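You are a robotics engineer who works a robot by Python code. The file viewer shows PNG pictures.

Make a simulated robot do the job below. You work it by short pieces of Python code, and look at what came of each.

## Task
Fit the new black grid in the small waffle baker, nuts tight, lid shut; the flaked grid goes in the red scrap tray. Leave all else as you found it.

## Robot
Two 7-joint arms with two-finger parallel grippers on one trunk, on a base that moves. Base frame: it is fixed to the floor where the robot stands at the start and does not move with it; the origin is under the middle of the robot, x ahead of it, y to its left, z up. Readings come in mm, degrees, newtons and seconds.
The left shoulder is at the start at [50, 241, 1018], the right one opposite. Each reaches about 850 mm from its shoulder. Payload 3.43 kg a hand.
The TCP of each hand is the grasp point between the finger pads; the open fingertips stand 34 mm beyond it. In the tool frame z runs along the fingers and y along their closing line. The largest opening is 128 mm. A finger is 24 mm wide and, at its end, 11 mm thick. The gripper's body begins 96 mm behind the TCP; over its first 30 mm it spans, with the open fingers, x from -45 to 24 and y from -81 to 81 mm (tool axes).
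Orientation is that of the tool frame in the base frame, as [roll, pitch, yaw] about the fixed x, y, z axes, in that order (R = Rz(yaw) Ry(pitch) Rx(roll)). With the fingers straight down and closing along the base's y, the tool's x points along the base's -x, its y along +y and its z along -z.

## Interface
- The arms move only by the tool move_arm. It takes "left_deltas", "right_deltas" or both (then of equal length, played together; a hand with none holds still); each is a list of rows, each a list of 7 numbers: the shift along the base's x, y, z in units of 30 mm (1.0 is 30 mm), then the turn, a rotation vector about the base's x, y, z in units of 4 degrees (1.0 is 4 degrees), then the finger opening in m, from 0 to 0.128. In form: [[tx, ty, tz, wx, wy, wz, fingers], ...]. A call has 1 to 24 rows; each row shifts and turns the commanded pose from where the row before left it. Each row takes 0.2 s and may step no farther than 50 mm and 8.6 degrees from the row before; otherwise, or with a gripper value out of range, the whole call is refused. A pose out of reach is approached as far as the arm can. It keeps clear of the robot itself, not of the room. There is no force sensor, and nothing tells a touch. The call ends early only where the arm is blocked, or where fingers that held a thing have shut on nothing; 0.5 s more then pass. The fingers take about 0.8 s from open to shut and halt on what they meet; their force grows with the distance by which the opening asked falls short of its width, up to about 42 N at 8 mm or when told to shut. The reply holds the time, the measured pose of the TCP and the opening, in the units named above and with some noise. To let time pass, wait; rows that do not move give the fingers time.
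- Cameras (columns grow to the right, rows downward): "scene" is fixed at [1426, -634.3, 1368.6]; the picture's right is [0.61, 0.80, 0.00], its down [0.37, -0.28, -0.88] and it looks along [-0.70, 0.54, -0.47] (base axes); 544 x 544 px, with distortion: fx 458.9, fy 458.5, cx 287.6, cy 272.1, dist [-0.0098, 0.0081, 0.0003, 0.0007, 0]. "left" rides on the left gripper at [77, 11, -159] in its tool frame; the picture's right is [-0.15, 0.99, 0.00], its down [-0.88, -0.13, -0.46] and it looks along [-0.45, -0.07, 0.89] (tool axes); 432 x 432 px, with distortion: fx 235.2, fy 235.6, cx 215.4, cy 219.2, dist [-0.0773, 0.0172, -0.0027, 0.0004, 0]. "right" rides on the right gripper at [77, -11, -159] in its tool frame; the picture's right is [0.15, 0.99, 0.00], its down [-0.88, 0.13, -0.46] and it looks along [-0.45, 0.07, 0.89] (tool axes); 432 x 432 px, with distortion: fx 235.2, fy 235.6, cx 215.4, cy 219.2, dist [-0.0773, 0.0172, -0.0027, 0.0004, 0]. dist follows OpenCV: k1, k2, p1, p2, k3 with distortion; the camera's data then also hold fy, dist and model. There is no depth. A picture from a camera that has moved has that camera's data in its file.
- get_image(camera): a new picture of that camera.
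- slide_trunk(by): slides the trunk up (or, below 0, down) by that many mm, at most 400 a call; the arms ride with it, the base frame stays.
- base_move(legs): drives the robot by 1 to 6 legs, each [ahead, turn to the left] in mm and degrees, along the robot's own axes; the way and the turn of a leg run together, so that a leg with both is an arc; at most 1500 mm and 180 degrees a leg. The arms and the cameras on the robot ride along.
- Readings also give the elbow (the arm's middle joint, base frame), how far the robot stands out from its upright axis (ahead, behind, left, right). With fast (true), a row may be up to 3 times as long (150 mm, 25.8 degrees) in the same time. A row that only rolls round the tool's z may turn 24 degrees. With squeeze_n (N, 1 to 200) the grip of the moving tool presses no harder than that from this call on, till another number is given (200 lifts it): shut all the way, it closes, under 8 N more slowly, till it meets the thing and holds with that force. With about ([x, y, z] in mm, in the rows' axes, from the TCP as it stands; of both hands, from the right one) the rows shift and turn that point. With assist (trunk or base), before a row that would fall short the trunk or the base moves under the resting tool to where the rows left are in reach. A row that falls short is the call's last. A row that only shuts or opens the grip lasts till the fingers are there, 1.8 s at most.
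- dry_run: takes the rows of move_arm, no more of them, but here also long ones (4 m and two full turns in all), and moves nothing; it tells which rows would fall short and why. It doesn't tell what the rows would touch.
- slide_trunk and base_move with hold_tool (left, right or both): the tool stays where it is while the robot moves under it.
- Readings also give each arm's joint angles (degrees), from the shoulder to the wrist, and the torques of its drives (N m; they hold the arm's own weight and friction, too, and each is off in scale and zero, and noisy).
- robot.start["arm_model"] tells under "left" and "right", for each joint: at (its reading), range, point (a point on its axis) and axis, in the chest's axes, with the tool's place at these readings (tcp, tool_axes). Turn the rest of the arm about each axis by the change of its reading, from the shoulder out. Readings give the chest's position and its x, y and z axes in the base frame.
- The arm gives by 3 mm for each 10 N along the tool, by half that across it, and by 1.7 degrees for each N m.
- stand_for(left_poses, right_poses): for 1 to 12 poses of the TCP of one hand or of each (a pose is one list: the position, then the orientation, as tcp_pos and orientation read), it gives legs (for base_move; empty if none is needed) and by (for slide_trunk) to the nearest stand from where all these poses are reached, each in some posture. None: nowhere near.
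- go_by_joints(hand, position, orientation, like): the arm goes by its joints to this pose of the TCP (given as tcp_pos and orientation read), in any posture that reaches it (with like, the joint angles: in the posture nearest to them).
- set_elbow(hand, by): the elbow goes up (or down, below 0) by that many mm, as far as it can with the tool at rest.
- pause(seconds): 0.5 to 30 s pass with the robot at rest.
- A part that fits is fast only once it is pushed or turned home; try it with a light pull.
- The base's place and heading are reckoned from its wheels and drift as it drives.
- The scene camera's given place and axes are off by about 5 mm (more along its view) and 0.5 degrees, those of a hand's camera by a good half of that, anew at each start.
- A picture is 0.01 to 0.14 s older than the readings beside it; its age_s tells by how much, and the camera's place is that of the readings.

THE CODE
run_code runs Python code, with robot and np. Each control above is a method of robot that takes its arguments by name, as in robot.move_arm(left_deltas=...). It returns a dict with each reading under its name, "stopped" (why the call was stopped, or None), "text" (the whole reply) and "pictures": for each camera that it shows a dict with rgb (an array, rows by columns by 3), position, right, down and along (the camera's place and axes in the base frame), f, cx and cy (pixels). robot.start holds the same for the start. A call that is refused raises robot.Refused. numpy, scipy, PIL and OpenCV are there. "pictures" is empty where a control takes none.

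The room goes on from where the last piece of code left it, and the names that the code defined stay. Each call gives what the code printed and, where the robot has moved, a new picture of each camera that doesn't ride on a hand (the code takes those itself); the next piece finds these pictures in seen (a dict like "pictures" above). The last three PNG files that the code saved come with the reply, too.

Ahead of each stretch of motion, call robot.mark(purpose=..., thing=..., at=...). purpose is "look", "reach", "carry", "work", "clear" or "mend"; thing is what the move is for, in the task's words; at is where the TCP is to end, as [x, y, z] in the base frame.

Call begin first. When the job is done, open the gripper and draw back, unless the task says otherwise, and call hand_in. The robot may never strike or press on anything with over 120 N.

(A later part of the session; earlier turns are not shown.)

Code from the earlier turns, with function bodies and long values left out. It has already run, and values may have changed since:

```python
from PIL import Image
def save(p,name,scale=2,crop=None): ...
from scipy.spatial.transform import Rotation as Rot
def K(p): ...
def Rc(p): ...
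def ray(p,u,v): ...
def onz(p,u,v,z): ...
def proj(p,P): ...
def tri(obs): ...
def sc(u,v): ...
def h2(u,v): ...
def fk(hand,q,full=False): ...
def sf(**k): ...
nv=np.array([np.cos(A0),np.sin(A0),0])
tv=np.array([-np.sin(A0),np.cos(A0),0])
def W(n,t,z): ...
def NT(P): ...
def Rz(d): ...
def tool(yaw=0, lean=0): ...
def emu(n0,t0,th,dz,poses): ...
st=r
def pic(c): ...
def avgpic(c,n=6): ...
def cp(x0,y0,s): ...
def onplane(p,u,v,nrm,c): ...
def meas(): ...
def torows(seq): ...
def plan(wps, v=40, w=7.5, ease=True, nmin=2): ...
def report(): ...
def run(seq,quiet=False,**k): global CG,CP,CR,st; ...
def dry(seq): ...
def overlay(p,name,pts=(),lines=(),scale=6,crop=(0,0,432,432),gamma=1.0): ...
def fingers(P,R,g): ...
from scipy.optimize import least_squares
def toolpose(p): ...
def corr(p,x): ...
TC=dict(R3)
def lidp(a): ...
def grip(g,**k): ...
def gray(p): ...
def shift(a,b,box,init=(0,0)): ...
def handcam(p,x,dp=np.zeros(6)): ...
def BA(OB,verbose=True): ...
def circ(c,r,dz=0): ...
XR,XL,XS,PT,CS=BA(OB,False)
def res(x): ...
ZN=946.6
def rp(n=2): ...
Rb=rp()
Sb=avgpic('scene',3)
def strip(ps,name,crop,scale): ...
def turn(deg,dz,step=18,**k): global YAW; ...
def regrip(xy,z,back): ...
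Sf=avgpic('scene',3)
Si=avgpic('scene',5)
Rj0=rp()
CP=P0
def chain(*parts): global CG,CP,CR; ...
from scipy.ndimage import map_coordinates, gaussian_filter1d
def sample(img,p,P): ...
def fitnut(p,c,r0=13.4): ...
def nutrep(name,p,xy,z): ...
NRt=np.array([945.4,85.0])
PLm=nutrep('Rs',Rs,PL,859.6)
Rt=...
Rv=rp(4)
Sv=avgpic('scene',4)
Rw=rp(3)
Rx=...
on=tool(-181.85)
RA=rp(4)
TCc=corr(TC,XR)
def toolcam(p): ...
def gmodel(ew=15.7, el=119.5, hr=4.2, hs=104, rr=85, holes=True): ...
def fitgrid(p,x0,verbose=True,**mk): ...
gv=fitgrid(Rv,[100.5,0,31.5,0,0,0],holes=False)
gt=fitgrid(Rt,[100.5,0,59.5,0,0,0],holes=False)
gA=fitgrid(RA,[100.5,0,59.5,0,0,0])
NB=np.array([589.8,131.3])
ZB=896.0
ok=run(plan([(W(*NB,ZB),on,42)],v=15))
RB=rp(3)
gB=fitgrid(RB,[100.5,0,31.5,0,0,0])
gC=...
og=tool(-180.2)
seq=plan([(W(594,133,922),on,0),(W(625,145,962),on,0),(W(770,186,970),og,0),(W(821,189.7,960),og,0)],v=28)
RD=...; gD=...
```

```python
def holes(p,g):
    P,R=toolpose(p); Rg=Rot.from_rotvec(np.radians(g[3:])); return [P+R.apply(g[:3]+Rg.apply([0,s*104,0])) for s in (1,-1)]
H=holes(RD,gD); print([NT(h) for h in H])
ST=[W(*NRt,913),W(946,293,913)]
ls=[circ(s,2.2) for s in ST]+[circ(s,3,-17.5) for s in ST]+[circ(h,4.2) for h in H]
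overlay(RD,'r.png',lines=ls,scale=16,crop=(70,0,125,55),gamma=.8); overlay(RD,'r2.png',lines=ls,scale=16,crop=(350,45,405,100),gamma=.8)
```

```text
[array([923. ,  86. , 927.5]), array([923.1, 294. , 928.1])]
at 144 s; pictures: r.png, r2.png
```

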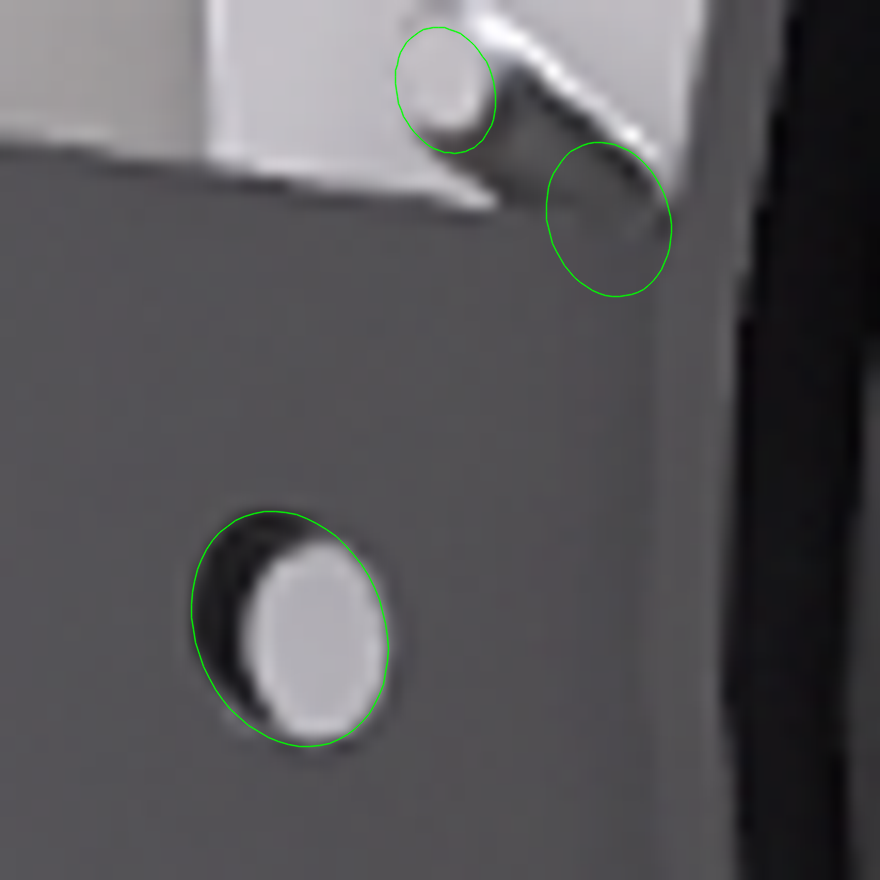

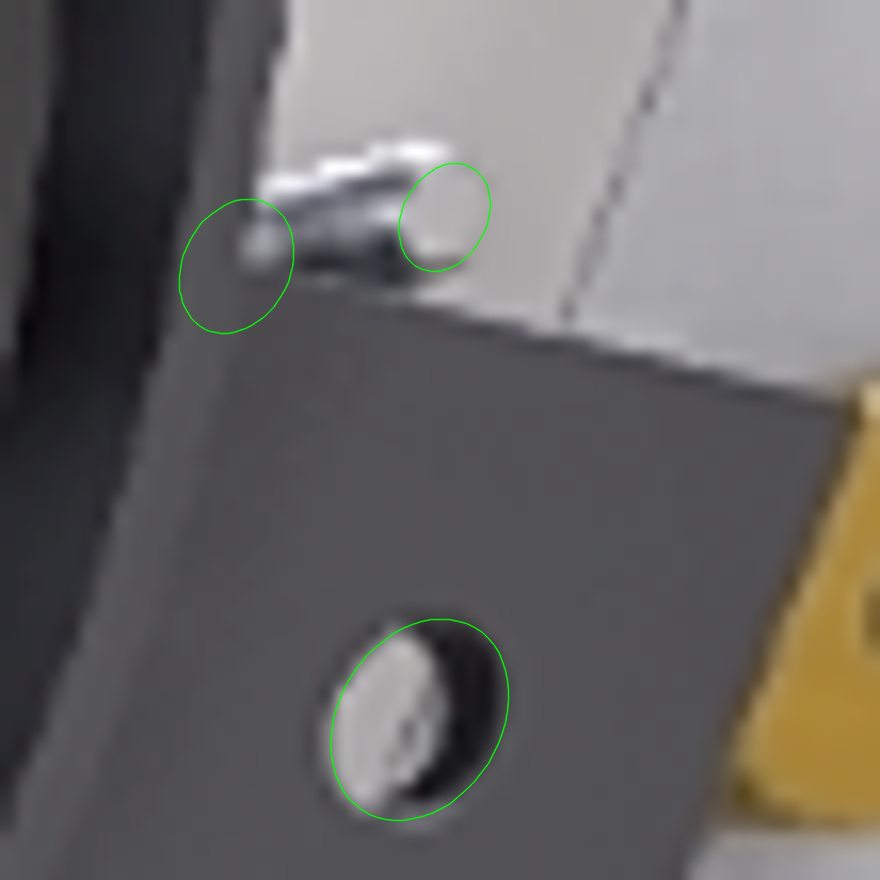

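```python
og=Rot.from_rotvec(np.radians(-0.25*tv+0.15*nv))*tool(-180.3)
run([(W(828,189.5,958.5),og,0),(W(838,189.2,956),og,0),(W(843,189.1,953),og,0),(W(843.9,189.1,950.8),og,0)])
RE=rp(4); SE=avgpic('scene',4); gE=fitgrid(RE,gD); H=holes(RE,gE); print([NT(h) for h in H])
for n,p in (('Rv',Rv),('Rw',Rw),('RD',RD),('RE',RE)): nutrep(n,p,NT(PLm)[:2],859.6)
ls=[circ(s,2.2) for s in ST]
def two(p,ls,name,g=.8):
    overlay(p,'/tmp/a.jpg',lines=ls,scale=16,crop=(70,20,110,60),gamma=g); overlay(p,'/tmp/b.jpg',lines=ls,scale=16,crop=(355,70,395,110),gamma=g)
    Image.fromarray(np.hstack([np.array(Image.open('/tmp/a.jpg')),np.array(Image.open('/tmp/b.jpg'))])).save(name)
two(RE,[circ([h[0],h[1],913],2.2) for h in H],'r.png'); two(RE,[],'r2.png'); save(SE,'s.png',14,(335,285,405,340))
```

```text
t 145.6 tcp [841.4 188.9 949.9] err [-2.5 -0.2 -0.9] rot err [-0.15, 0.15, -0.2] grip 29.8 
   q [90.9, 67.0, -88.0, 91.2, -89.7, 92.7, 79.4] tau [12.55, 0.68, 8.26, 0.99, -0.43, -0.25, 0.09] elbow [ 765.  -100.  1171.4] chest z 1167.1  
grid in tool [102.04, 0.48, 30.5, 0.64, 0.52, -0.0] {np.str_('end'): 0.14, np.str_('hole-1'): 0.21, np.str_('hole1'): 0.23, np.str_('rim'): -0.47, np.str_('side'): 0.22, np.str_('tab'): 0.23} mad 0.34
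[array([942.5,  83.5, 918.4]), array([944.3, 291.5, 920.7])]
Rv nut [861.29, 357.97, 859.6] r 12.80 in tool [15.33, -169.78, 72.73]
Rw nut [862.33, 358.98, 859.6] r 12.80 in tool [16.87, -169.98, 97.27]
RD nut [862.58, 359.0, 859.6] r 12.82 in tool [42.18, -169.05, 98.06]
RE nut [860.8, 358.91, 859.6] r 12.80 in tool [17.8, -170.17, 90.33]
at 146 s; pictures: scene, r.png, r2.png, s.png
```

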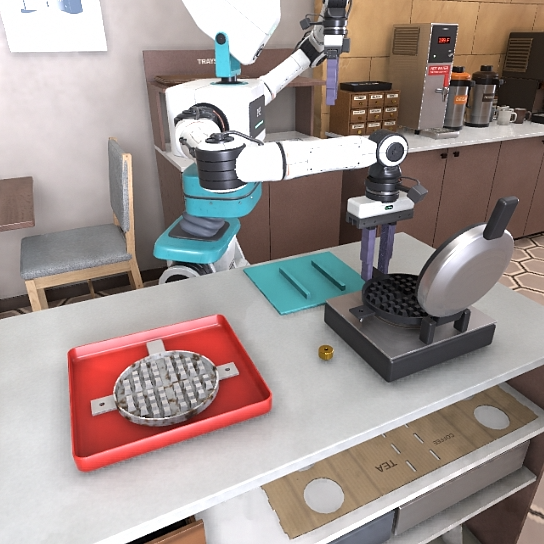

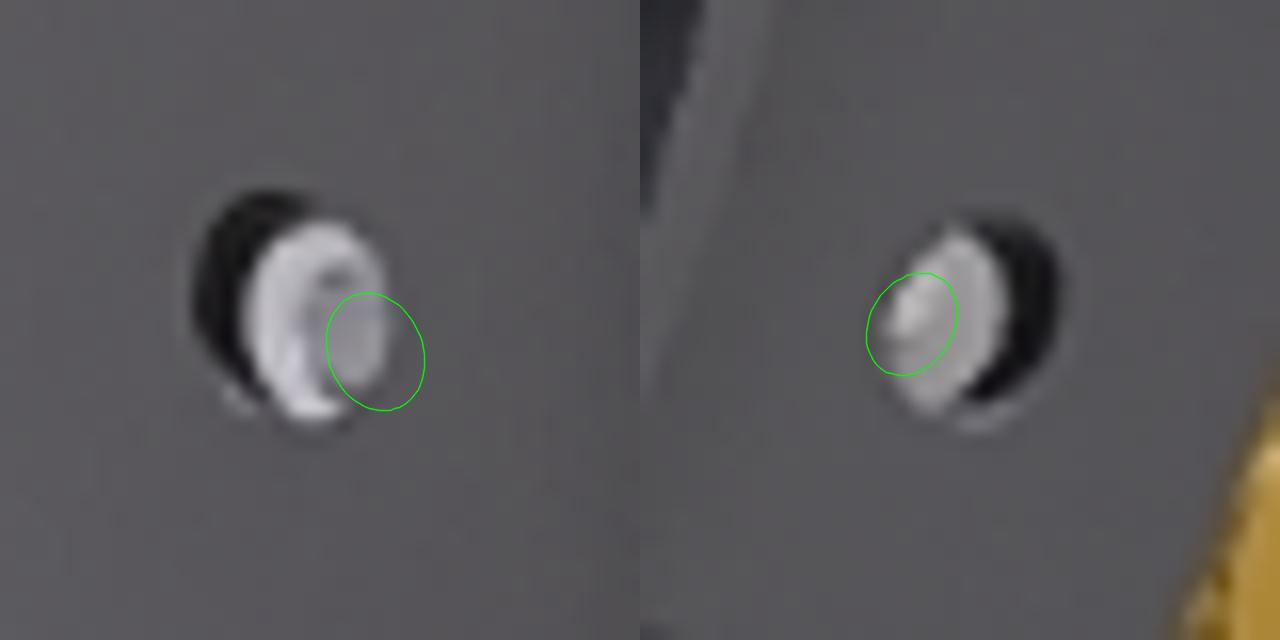

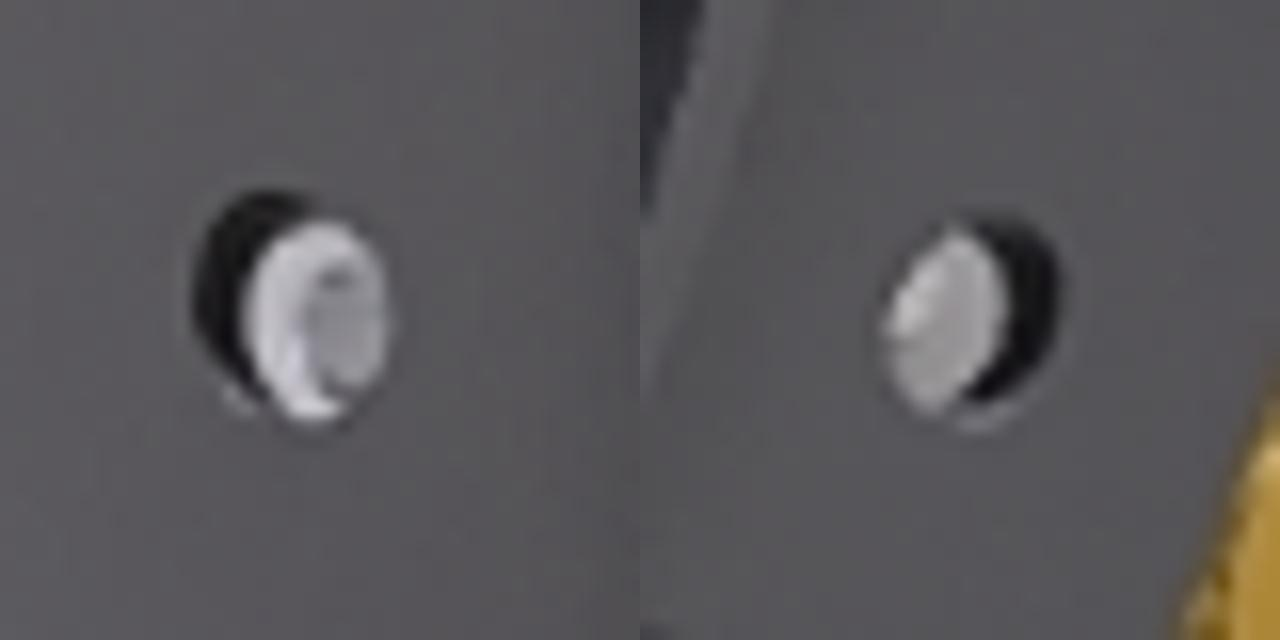

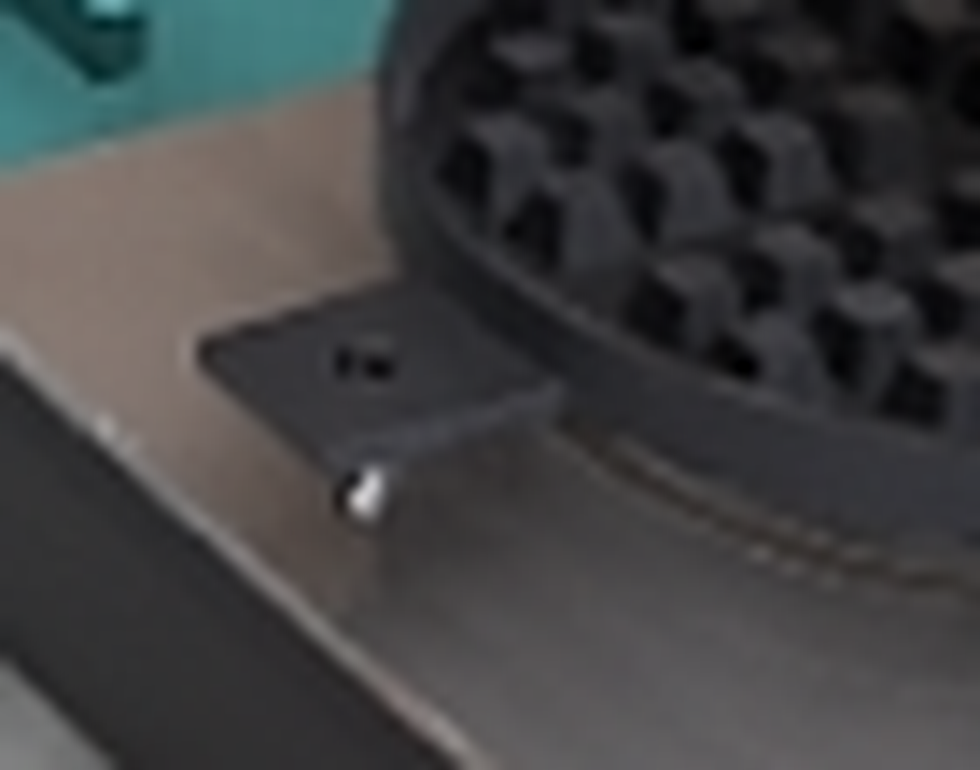

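```python
run([(W(844.1,188.6,z),og,0) for z in (948.5,945,940,935,931.5,929.7)])
RF=rp(4); SF=avgpic('scene',4); gF=fitgrid(RF,gE,holes=False); print([NT(h) for h in holes(RF,gF)])
overlay(RF,'r.png',scale=3,crop=(0,0,432,290),gamma=.8); two(RF,[],'r2.png'); strip([Sv,SF],'s.png',(345,290,425,340),9)
```

```text
t 147.1 tcp [842.6 188.2 931.8] err [-1.5 -0.4  2.1] rot err [-0.05, 0.15, 0.0] grip 29.8 
   q [88.9, 67.2, -88.6, 91.3, -90.5, 90.3, 79.1] tau [10.17, 0.58, 6.21, 0.35, -0.71, -0.07, 0.26] elbow [ 763.6 -104.  1165. ] chest z 1167.2  
grid in tool [102.01, 0.71, 30.33, 0.71, 0.57, -0.04] {np.str_('end'): 0.03, np.str_('rim'): -0.47, np.str_('side'): 0.17, np.str_('tab'): 0.14} mad 0.23
[array([944.2,  83.1, 900.2]), array([945.1, 291. , 903.1])]
at 147 s; pictures: scene, r.png, r2.png, s.png
```

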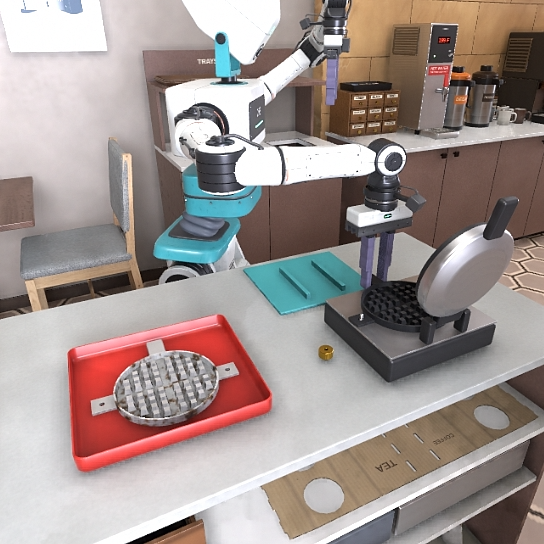

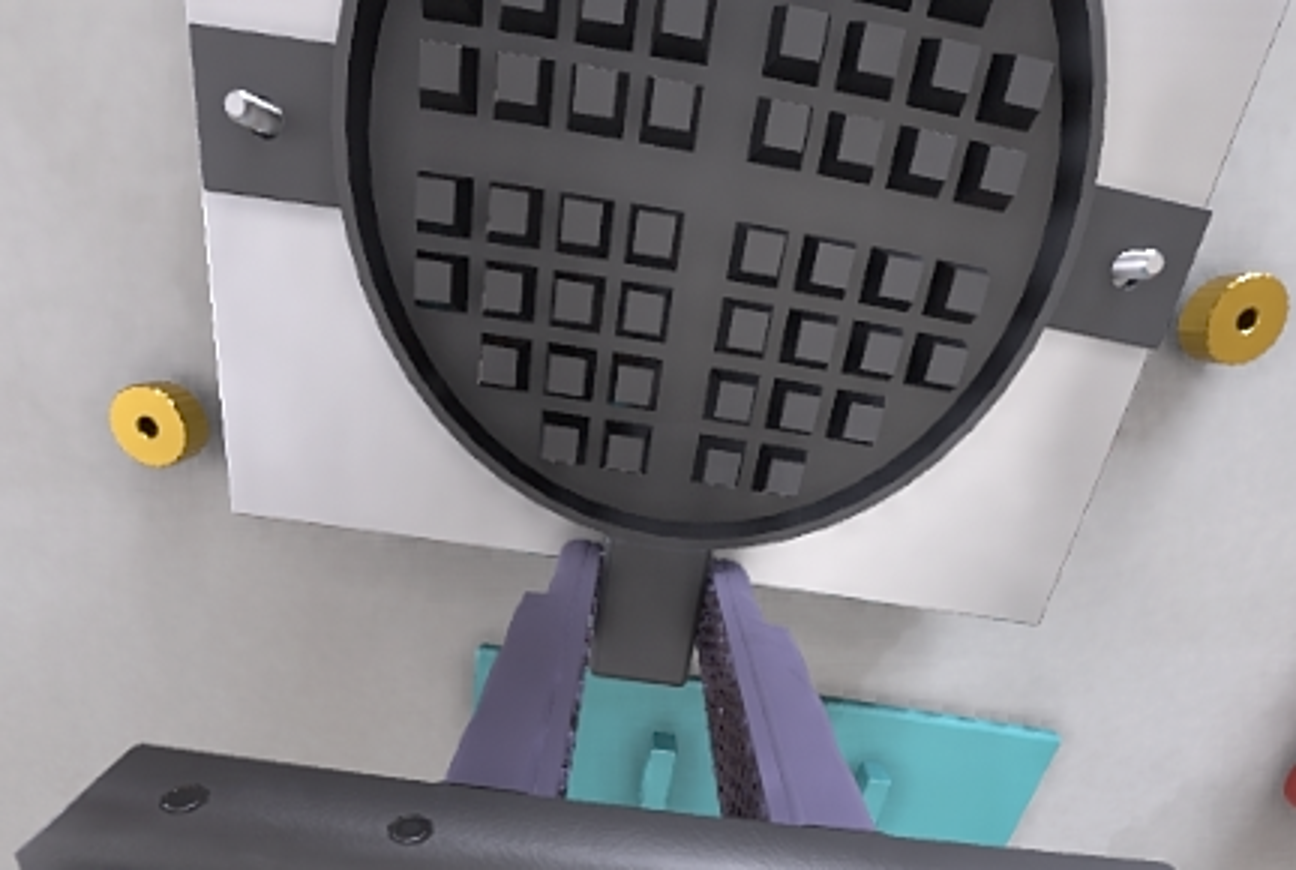

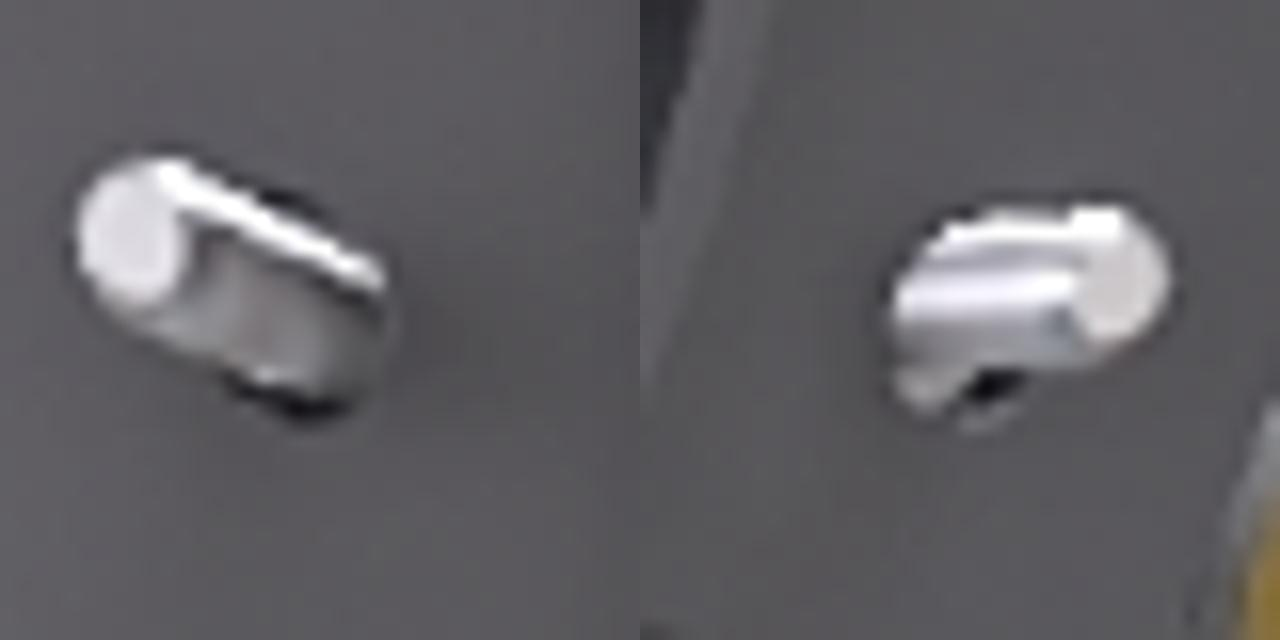

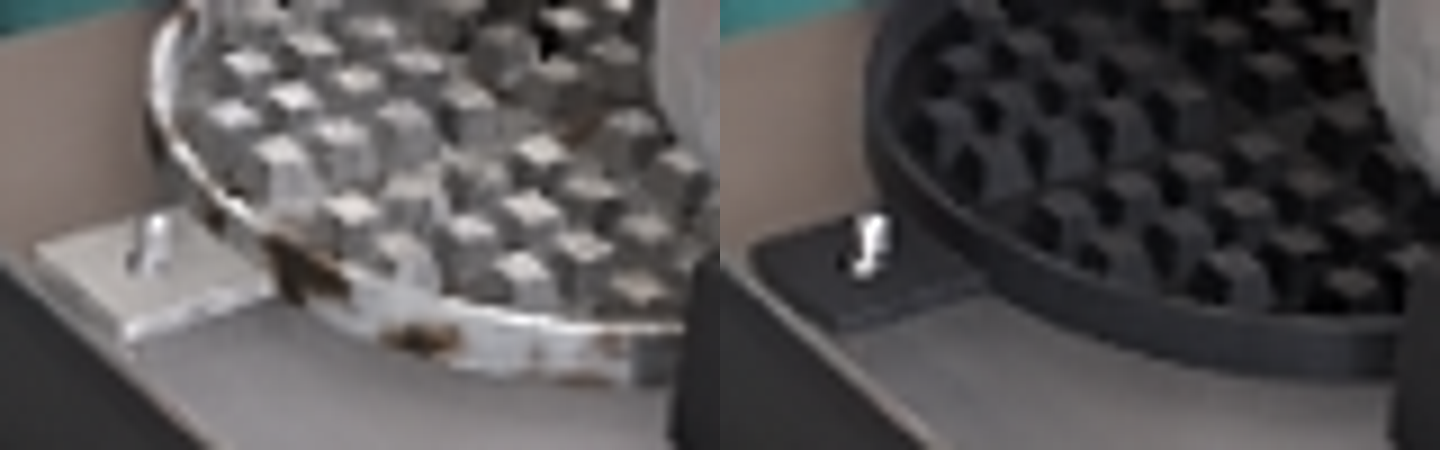

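```python
robot.mark(purpose='clear',thing='new black grid',at=W(844,189,970).tolist())
run([(W(844.1,188.6,931.2),og,46)]*3)
RG=rp(3); print('settle',shift(RF,RG,(55,5,200,90)),shift(RF,RG,(260,40,410,130)))
PR=np.array([944.7,12.5])
seq=plan([(W(844.5,188,962),tool(-179),46),(W(872,130,985),tool(-155),44),(W(935,25,965),tool(-105),42),(W(*PR,912),tool(-85),42)],w=8)
print(len(seq))
if dry(seq):
    robot.mark(purpose='reach',thing='right-hand nut',at=W(*PR,883.6).tolist())
    run(seq); YAW=-85; RH=rp(3); c=nutrep('RH',RH,PR,859.6); overlay(RH,'r.png',scale=3,crop=(0,0,432,290),gamma=.8)
```

```text
t 147.8 tcp [842.9 188.2 931.8] err [-1.2 -0.4  0.6] rot err [-0.15, 0.25, 0.0] grip 45.5 
   q [88.9, 67.1, -88.5, 91.1, -90.4, 90.4, 79.0] tau [10.2, 0.8, 5.69, 1.45, 0.09, -0.09, 0.2] elbow [ 763.6 -104.  1165. ] chest z 1167.1  
settle [0.48, 0.74, 0.99] [-0.64, 0.34, 1.0]
15
every row is in reach
t 151.3 tcp [944.4  13.4 911.3] err [-0.3  0.9 -0.7] rot err [0.12, -0.19, -0.1] grip 42.6 
   q [83.3, 86.3, -86.4, 80.8, -90.0, 86.7, -45.8] tau [7.01, 1.44, 6.49, 1.19, -0.02, -0.21, 0.17] elbow [ 733.5 -201.1 1164.4] chest z 1167.1  
RH nut [944.24, 13.38, 859.6] r 12.98 in tool [-0.12, -0.35, 51.7]
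at 151 s; pictures: scene, r.png
```

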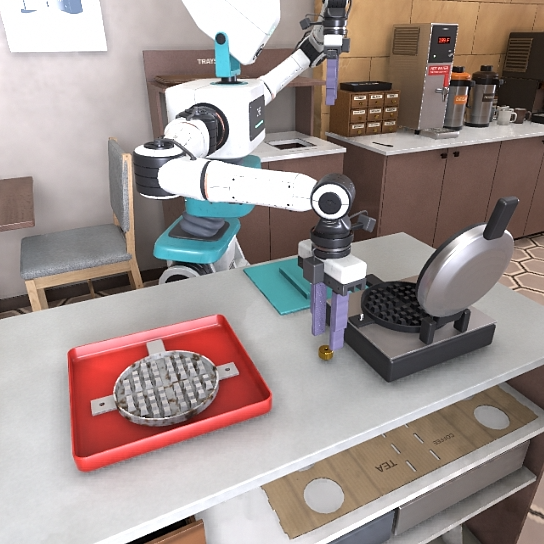

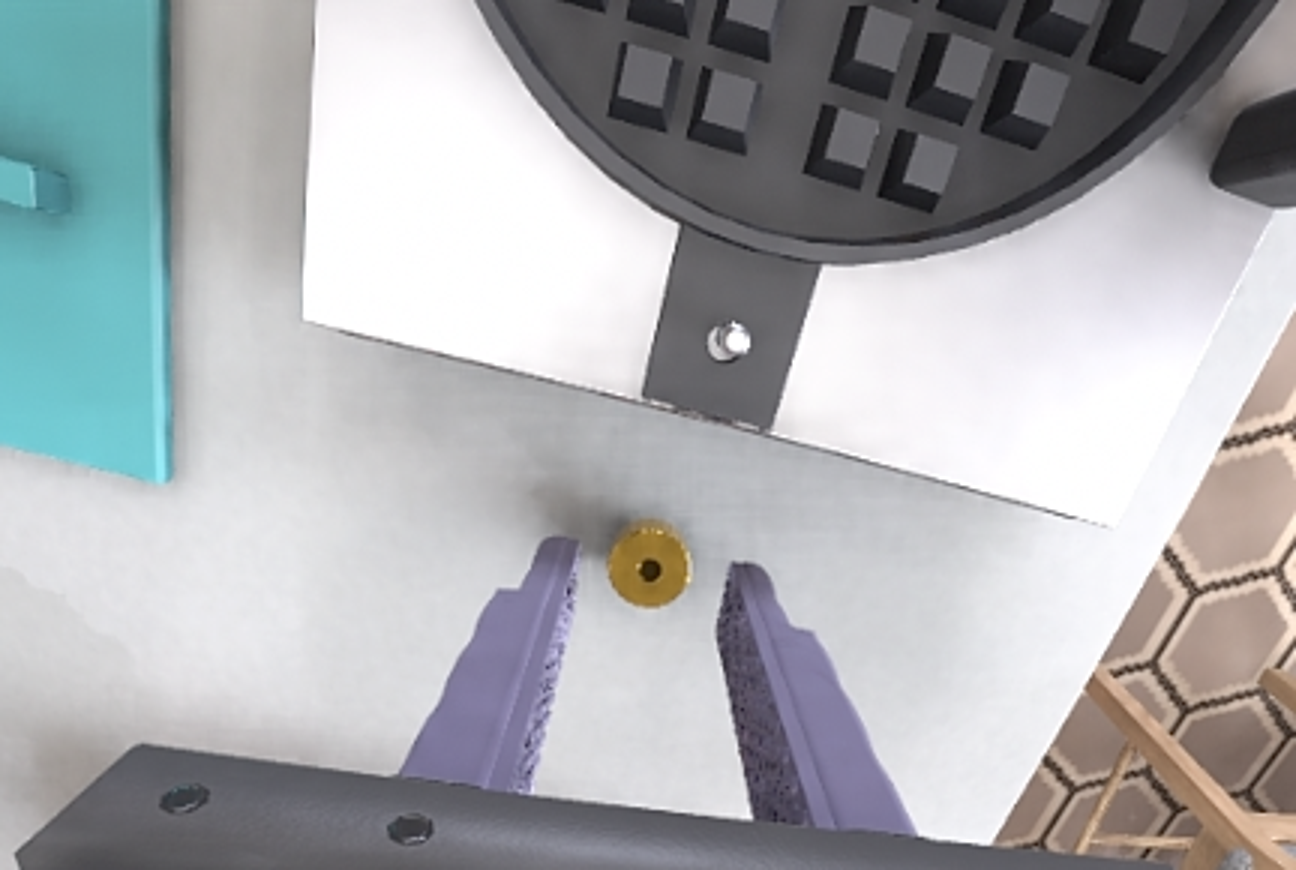

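```python
run(plan([(W(*PR,884),tool(YAW),38)],v=15)); grip(0)
RI=rp(3); c=nutrep('RI',RI,PR,859.6); ZH=toolpose(RI)[0][2]-859.6
if 24<st['right_grip_width']<28:
    seq=plan([(W(*PR,915),tool(-75),0),(W(945,28,968),tool(-35),0),(W(945.2,75,978),tool(15),0),(W(*NRt,962),tool(35),0)],v=25,w=8)
    print(len(seq))
    if dry(seq):
        robot.mark(purpose='carry',thing='right-hand nut',at=W(*NRt,950).tolist())
        run(seq); YAW=35; RJ=rp(4); SJ=avgpic('scene',4); cJ=nutrep('RJ',RJ,NRt,toolpose(RJ)[0][2]-ZH)
        overlay(RJ,'r.png',scale=8,crop=(150,130,290,250),gamma=.8); save(SJ,'s.png',14,(335,275,405,340))
overlay(RH,'r2.png',lines=[circ(W(*NRt,913),2.2),circ(W(*NRt,900.5),3)],scale=12,crop=(205,70,285,150),gamma=1)
```

```text
t 152.4 tcp [943.3  11.7 883.6] err [-1.4 -0.8 -0.4] rot err [0.12, -0.19, -0.2] grip 39.6 
   q [80.0, 86.0, -88.1, 80.3, -89.4, 81.7, -46.0] tau [7.1, 3.23, 6.55, 1.14, -0.03, -0.21, 0.16] elbow [ 731.4 -198.9 1160.6] chest z 1167.1  
t 153.2 tcp [943.2  11.6 883.6] err [-1.5 -0.9 -0.4] rot err [0.11, -0.09, -0.2] grip 25.6 
   q [80.0, 86.0, -88.1, 80.3, -89.4, 81.7, -46.0] tau [7.18, 2.21, 6.59, 0.8, -0.08, -0.12, 0.14] elbow [ 731.4 -198.9 1160.6] chest z 1167.1  
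RI nut [942.63, 12.26, 859.6] r 12.76 in tool [0.7, -0.58, 24.0]
17
every row is in reach
t 157.1 tcp [945.   85.8 961. ] err [-0.4  0.8 -1. ] rot err [0.16, 0.11, 0.1] grip 25.6 
   q [87.8, 75.4, -81.6, 75.0, -91.9, 95.8, -161.0] tau [9.43, 1.27, 6.47, 1.45, -0.06, -0.18, 0.17] elbow [ 756.1 -143.3 1169.8] chest z 1167.1  
RJ nut [944.79, 85.17, 937.0] r 12.77 in tool [0.57, -0.51, 24.0]
at 157 s; pictures: scene, r.png, s.png, r2.png
```

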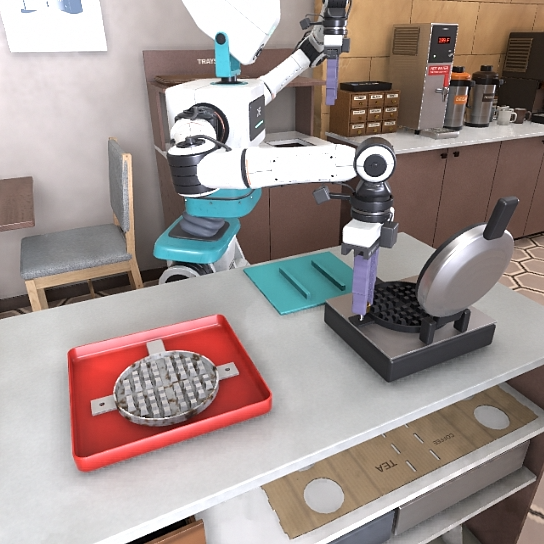

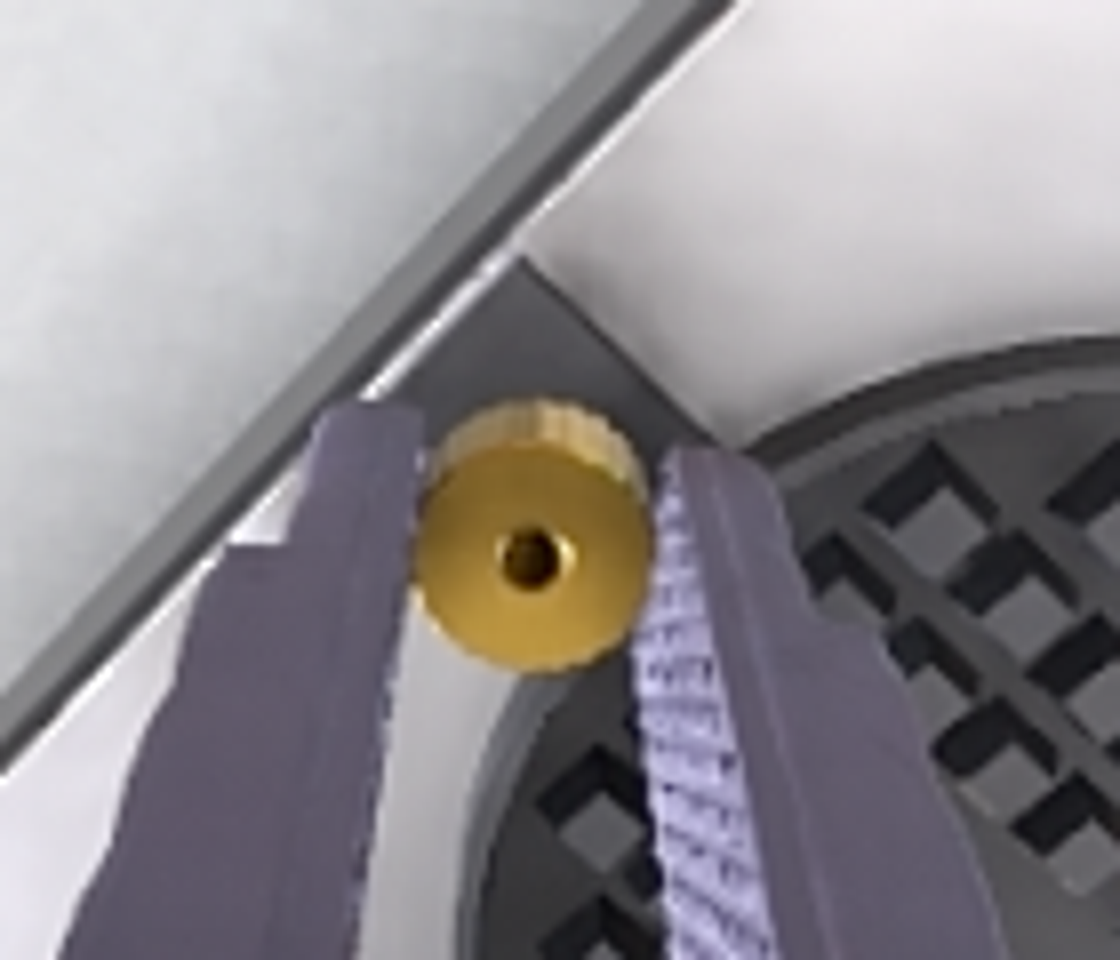

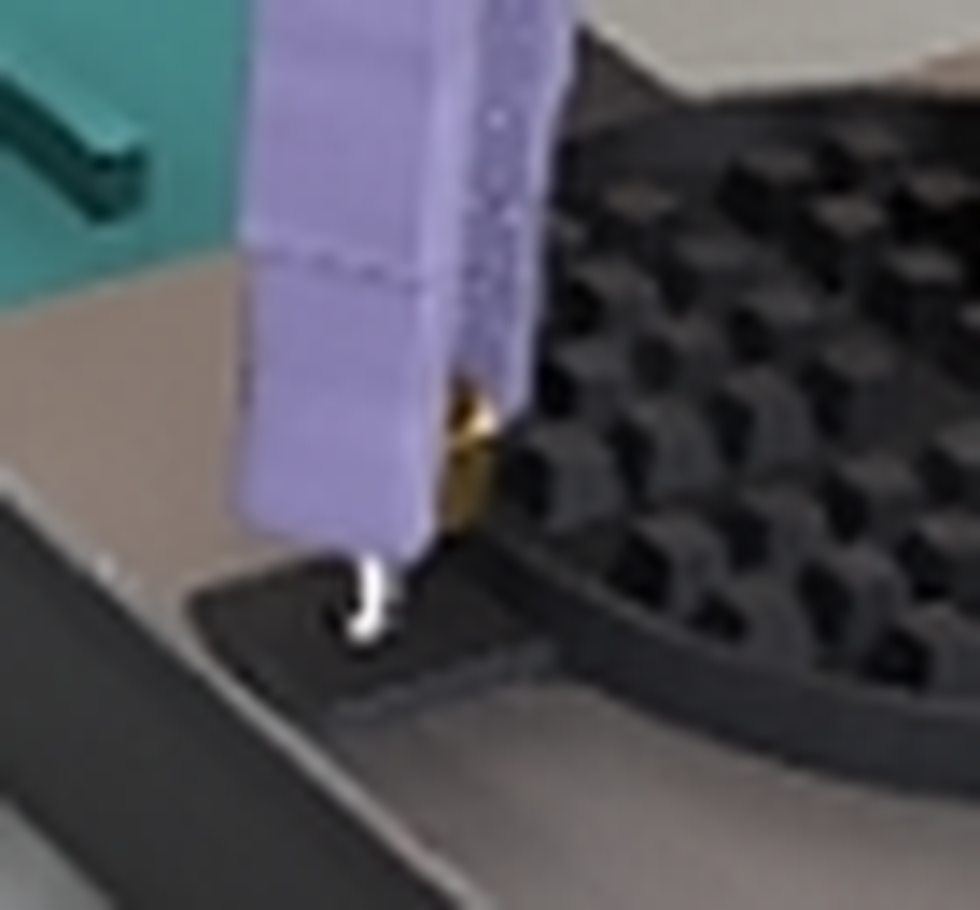

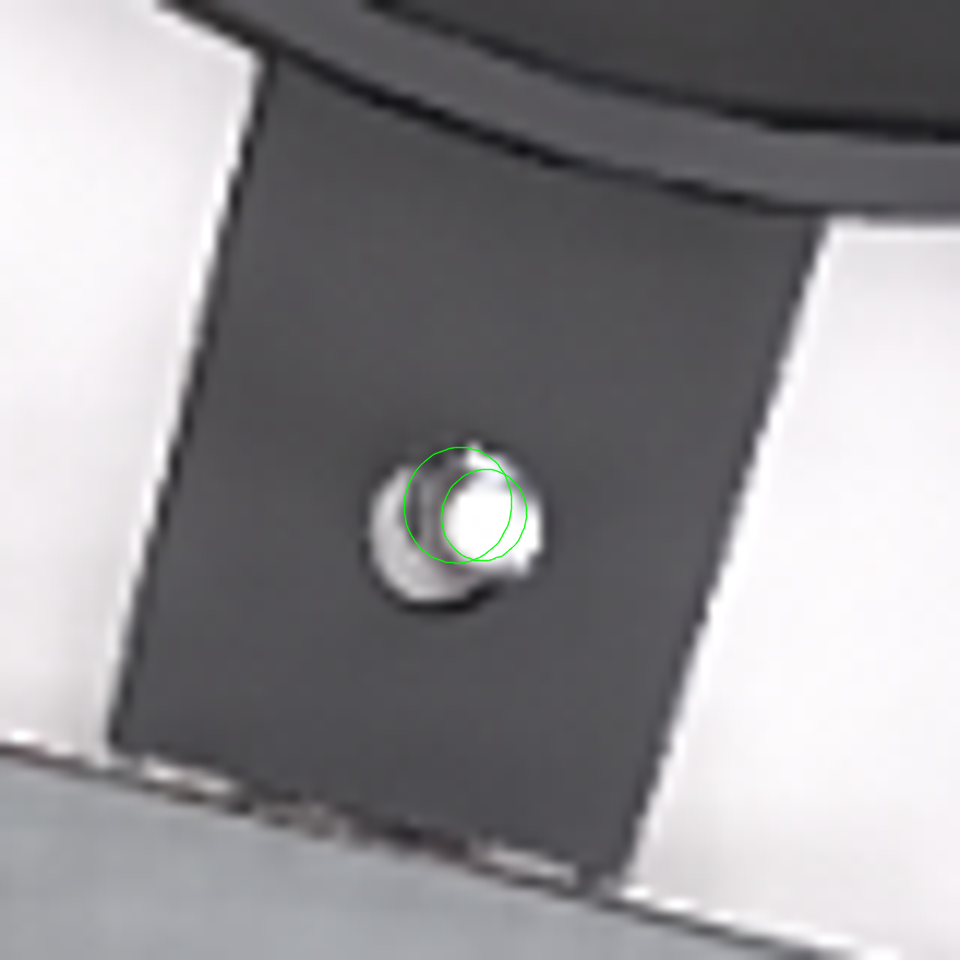

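```python
b12=cp(205,70,12); b8=cp(150,130,8)
cH=onz(RH,*b12(112,748),900.5); sH=onz(RH,*b12(488,522),913); cJ2=onz(RJ,*b8(519,266),900.5)
print(NT(cH),NT(sH),NT(cJ2)); stud=cJ2+sH-cH; print('stud',NT(stud),'nut',NT(cJ),'diff',NT(stud-cJ))
```

```text
[929.6  67.9 900.5] [945.7  84.7 913. ] [929.5  68.8 900.5]
stud [945.7  85.6 913. ] nut [944.8  85.2 937. ] diff [  0.9   0.5 -24. ]
at 157 s; pictures: none, as the robot has not moved
```

```python
A=NRt+[0.6,0.3]
run([(W(*A,z),tool(YAW),0) for z in (960,957,954)])
if meas()[0][2]-CP[2]<1.5:
    run([(W(*A,z),tool(YAW),0) for z in (951.5,949.5,948.3)])
RK=rp(3); nutrep('RK',RK,NRt,toolpose(RK)[0][2]-ZH); SK=avgpic('scene',4)
strip([RJ,RK],'r.png',(175,160,260,240),8); strip([Sf,SK],'s.png',(335,280,395,335),11); print(shift(Sf,SK,(342,225,398,262)))
```

```text
t 158.1 tcp [943.3  85.2 952.6] err [-2.7 -0.1 -1.4] rot err [0.08, 0.06, 0.1] grip 25.6 
   q [86.9, 75.4, -81.9, 75.1, -92.0, 94.7, -160.7] tau [9.58, 1.04, 6.91, 1.25, 0.17, -0.27, 0.1] elbow [ 756.7 -146.2 1163.7] chest z 1167.0  
t 158.7 tcp [945.   85.4 951.1] err [-1.   0.1  2.8] rot err [-0.0, 0.0, 0.0] grip 25.2 
   q [86.5, 75.4, -82.0, 75.1, -92.1, 94.2, -160.7] tau [7.76, -0.64, 5.76, 1.59, 0.64, -0.53, 0.11] elbow [ 756.7 -146.2 1163.7] chest z 1167.2  
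RK nut [944.79, 84.75, 927.1] r 12.63 in tool [0.55, -0.44, 24.0]
[-1.12, -0.04, 0.99]
at 159 s; pictures: scene, r.png, s.png
```

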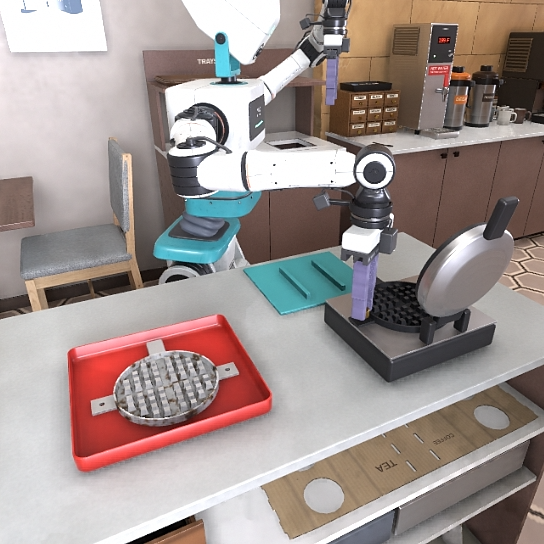

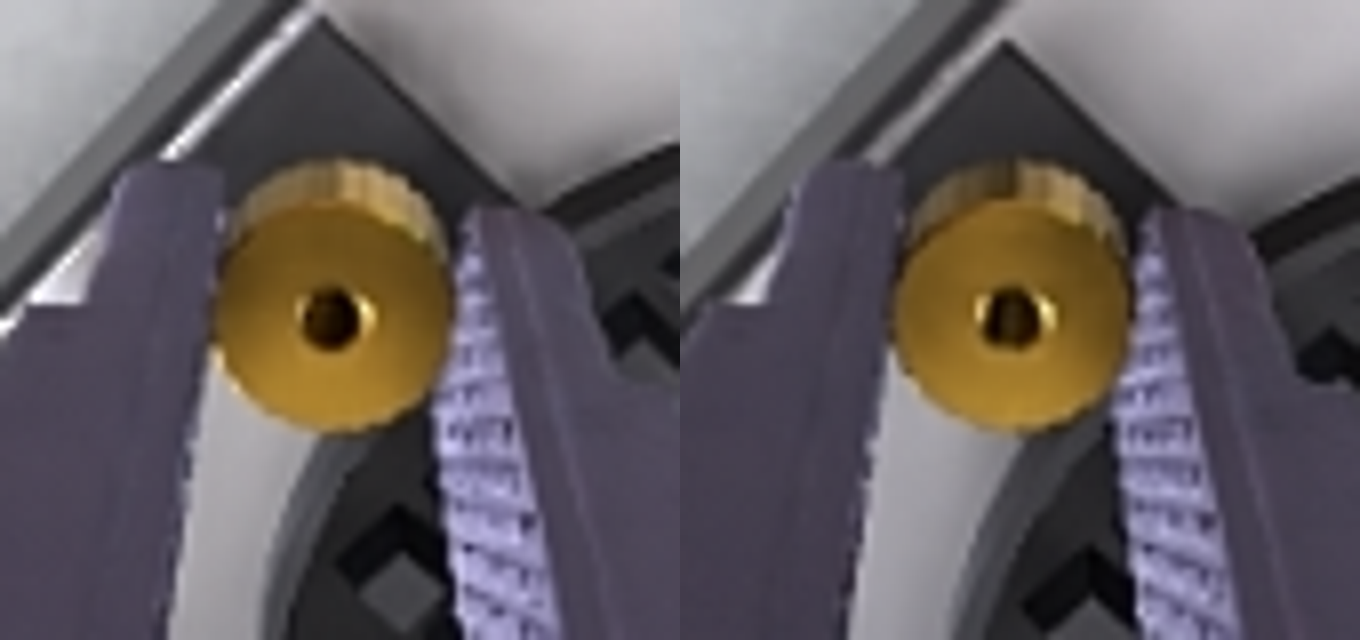

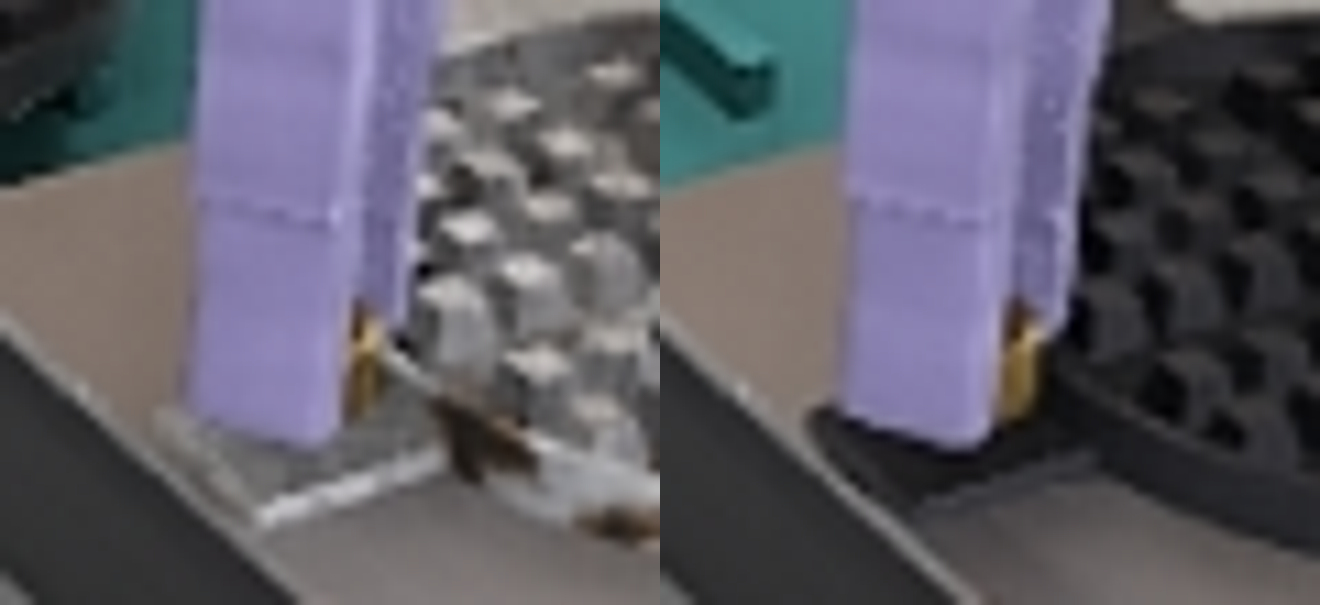

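```python
robot.mark(purpose='work',thing='right-hand nut',at=W(*NRt,ZN).tolist())
turn(-325,-1.2,step=20); TOT=325
run([(W(*A,z),tool(YAW),0) for z in (950.5,953)])
RL=rp(3); nutrep('RL',RL,NRt,toolpose(RL)[0][2]-ZH); SL=avgpic('scene',4)
strip([Rj0,RL],'r.png',(175,160,260,240),8); strip([Si,SL],'s.png',(335,280,395,335),11); print(shift(Si,SL,(342,222,398,255)))
```

```text
t 162.9 tcp [945.4  83.8 950. ] err [-0.6 -1.5  2.9] rot err [-0.03, -0.09, -0.3] grip 25.2 
   q [84.4, 75.3, -79.6, 75.2, -92.7, 94.4, 164.6] tau [7.85, -0.27, 5.37, 1.94, 0.87, -0.63, 0.14] elbow [ 751.2 -146.3 1160.2] chest z 1167.4  
t 163.4 tcp [945.4  83.8 950. ] err [-0.6 -1.5 -3. ] rot err [-0.13, -0.06, -0.3] grip 25.2 
   q [84.5, 75.4, -79.6, 75.4, -92.8, 94.7, 164.8] tau [12.48, 0.7, 8.99, 2.4, 0.42, -0.35, 0.16] elbow [ 751.2 -146.3 1160.2] chest z 1167.2  
RL nut [945.66, 83.09, 926.0] r 12.67 in tool [0.52, -0.43, 24.0]
[0.34, 0.45, 1.0]
at 163 s; pictures: scene, r.png, s.png
```

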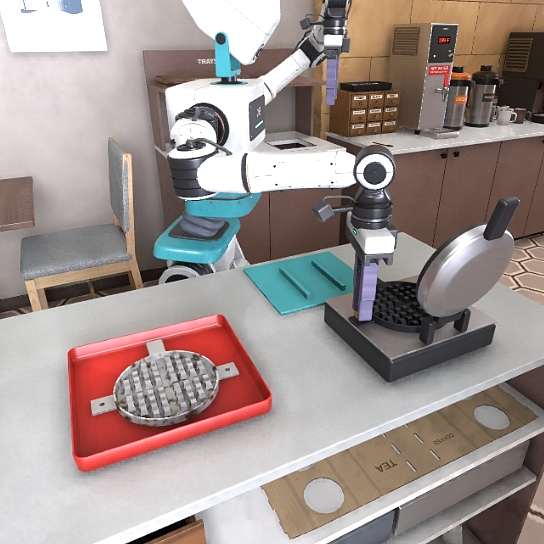

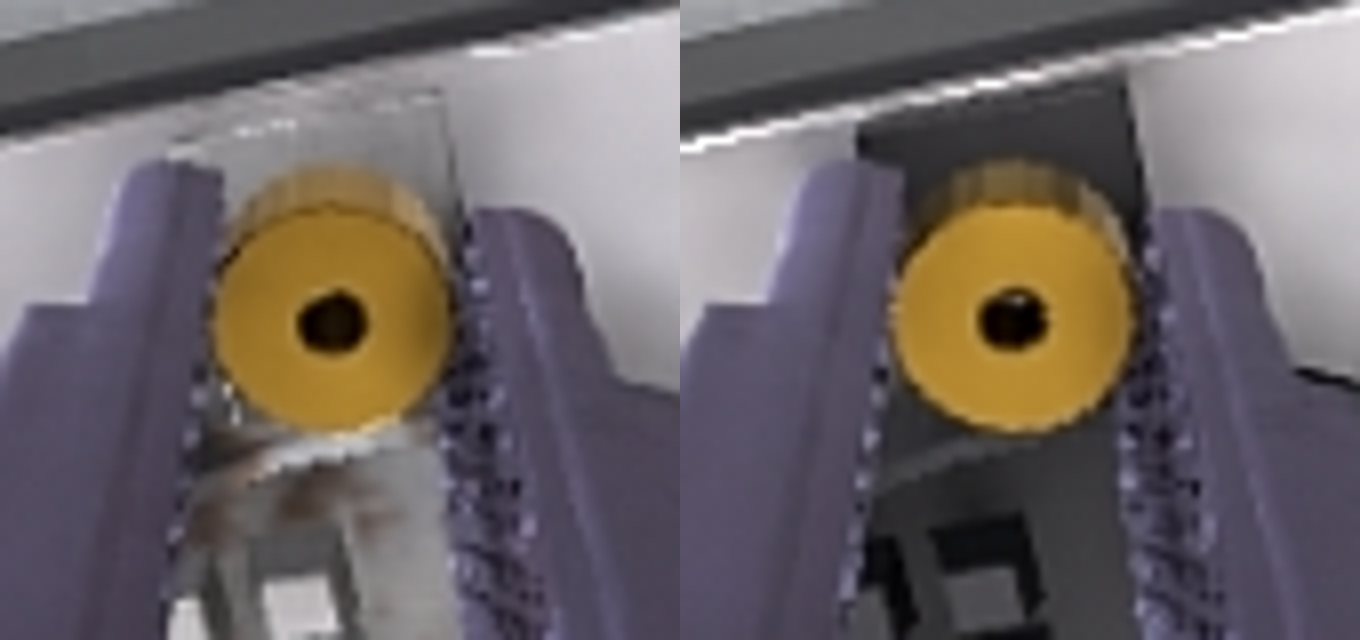

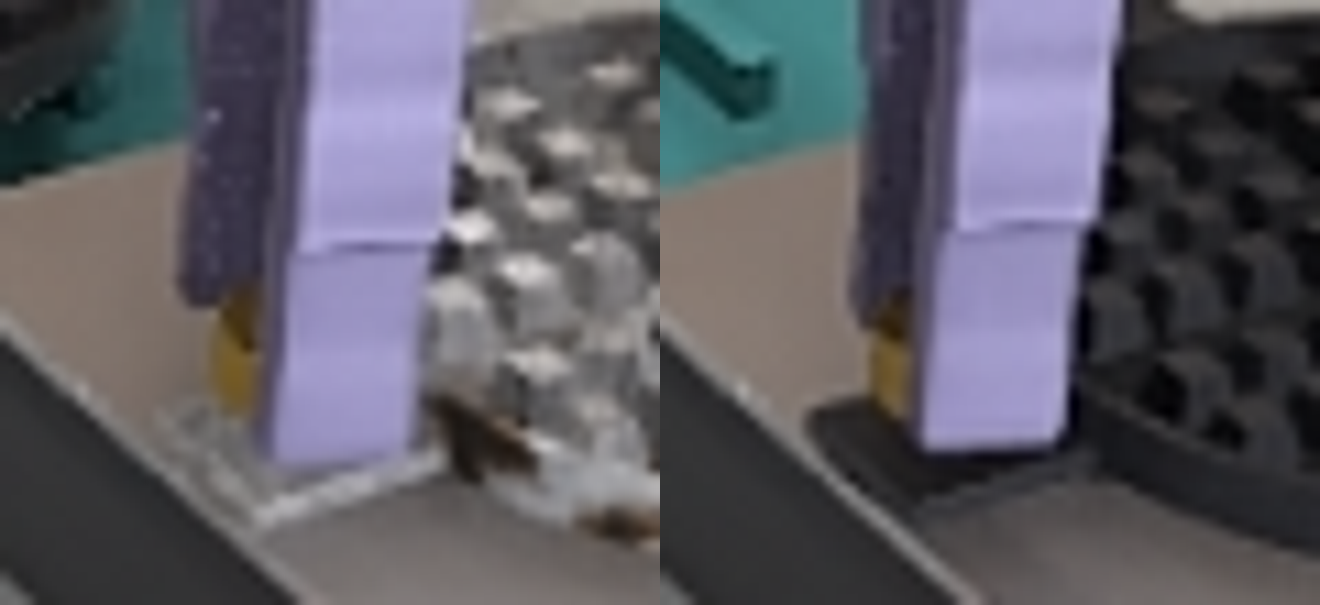

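```python
A=NRt+[0.3,0.2]
def t7(): return st['right_joint torques'][6]
for z in (949.6,948.8,948.0):
    regrip(A,z,325)
    if not 24<st['right_grip_width']<28: break
    if not turn(-325,-1.35,step=22): break
    TOT+=325; print('TOTAL',TOT,'tau7',t7())
    if t7()>0.45: break
RM=rp(3); SM=avgpic('scene',4); strip([Rb,RM],'r.png',(175,160,260,240),8); strip([Sb,SM],'s.png',(335,280,395,335),11)
```

```text
open 38.4
t 169.8 tcp [944.7  84.5 948.4] err [-1.  -0.7 -1.2] rot err [0.28, -0.05, -0.1] grip 25.3 
   q [84.4, 75.6, -79.9, 75.5, -92.4, 94.0, -160.5] tau [8.76, 1.47, 6.05, 1.65, 0.18, -0.1, 0.15] elbow [ 754.8 -146.6 1165.9] chest z 1169.7  
t 173.4 tcp [944.8  84.9 949.2] err [-0.9 -0.3  1. ] rot err [0.2, 0.25, -0.3] grip 25.3 
   q [83.8, 75.4, -79.1, 75.1, -92.6, 94.2, 164.4] tau [7.97, 1.55, 5.65, 1.56, 0.12, 0.02, 0.19] elbow [ 756.2 -144.3 1161.8] chest z 1169.8  
TOTAL 650 tau7 0.19
open 38.7
t 178.5 tcp [944.5  85.4 947.6] err [-1.2  0.2 -1.2] rot err [-0.06, 0.08, -0.4] grip 25.8 
   q [82.9, 75.2, -77.8, 75.0, -93.1, 94.8, -160.5] tau [9.84, 1.12, 6.29, 1.78, 0.33, -0.15, 0.16] elbow [ 755.1 -148.2 1162.4] chest z 1168.9  
t 182.1 tcp [945.5  84.1 945.3] err [-0.2 -1.1 -2.1] rot err [-0.03, -0.09, -0.3] grip 25.8 
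   q [84.3, 75.4, -79.9, 75.2, -92.6, 94.0, 164.6] tau [8.03, 1.26, 5.63, 1.83, 0.2, -0.03, 0.19] elbow [ 754.8 -147.1 1164.1] chest z 1169.2  
TOTAL 975 tau7 0.19
open 37.6
t 187.4 tcp [945.9  84.3 945.6] err [ 0.2 -0.9 -2.4] rot err [0.06, -0.08, -0.5] grip 25.7 
   q [83.2, 75.3, -78.3, 75.2, -93.0, 94.4, -160.2] tau [9.77, 1.35, 6.36, 1.71, 0.17, -0.1, 0.16] elbow [ 752.7 -145.7 1164.4] chest z 1168.6  
t 191.0 tcp [945.2  86.3 945.6] err [-0.5  1.1 -1. ] rot err [0.15, -0.16, -0.5] grip 25.7 
   q [81.2, 75.3, -76.1, 75.4, -93.5, 94.5, 164.9] tau [7.7, 1.93, 5.6, 2.01, 0.69, 0.44, 0.2] elbow [ 754.2 -148.2 1158.8] chest z 1169.6  
TOTAL 1300 tau7 0.2
at 191 s; pictures: scene, r.png, s.png
```

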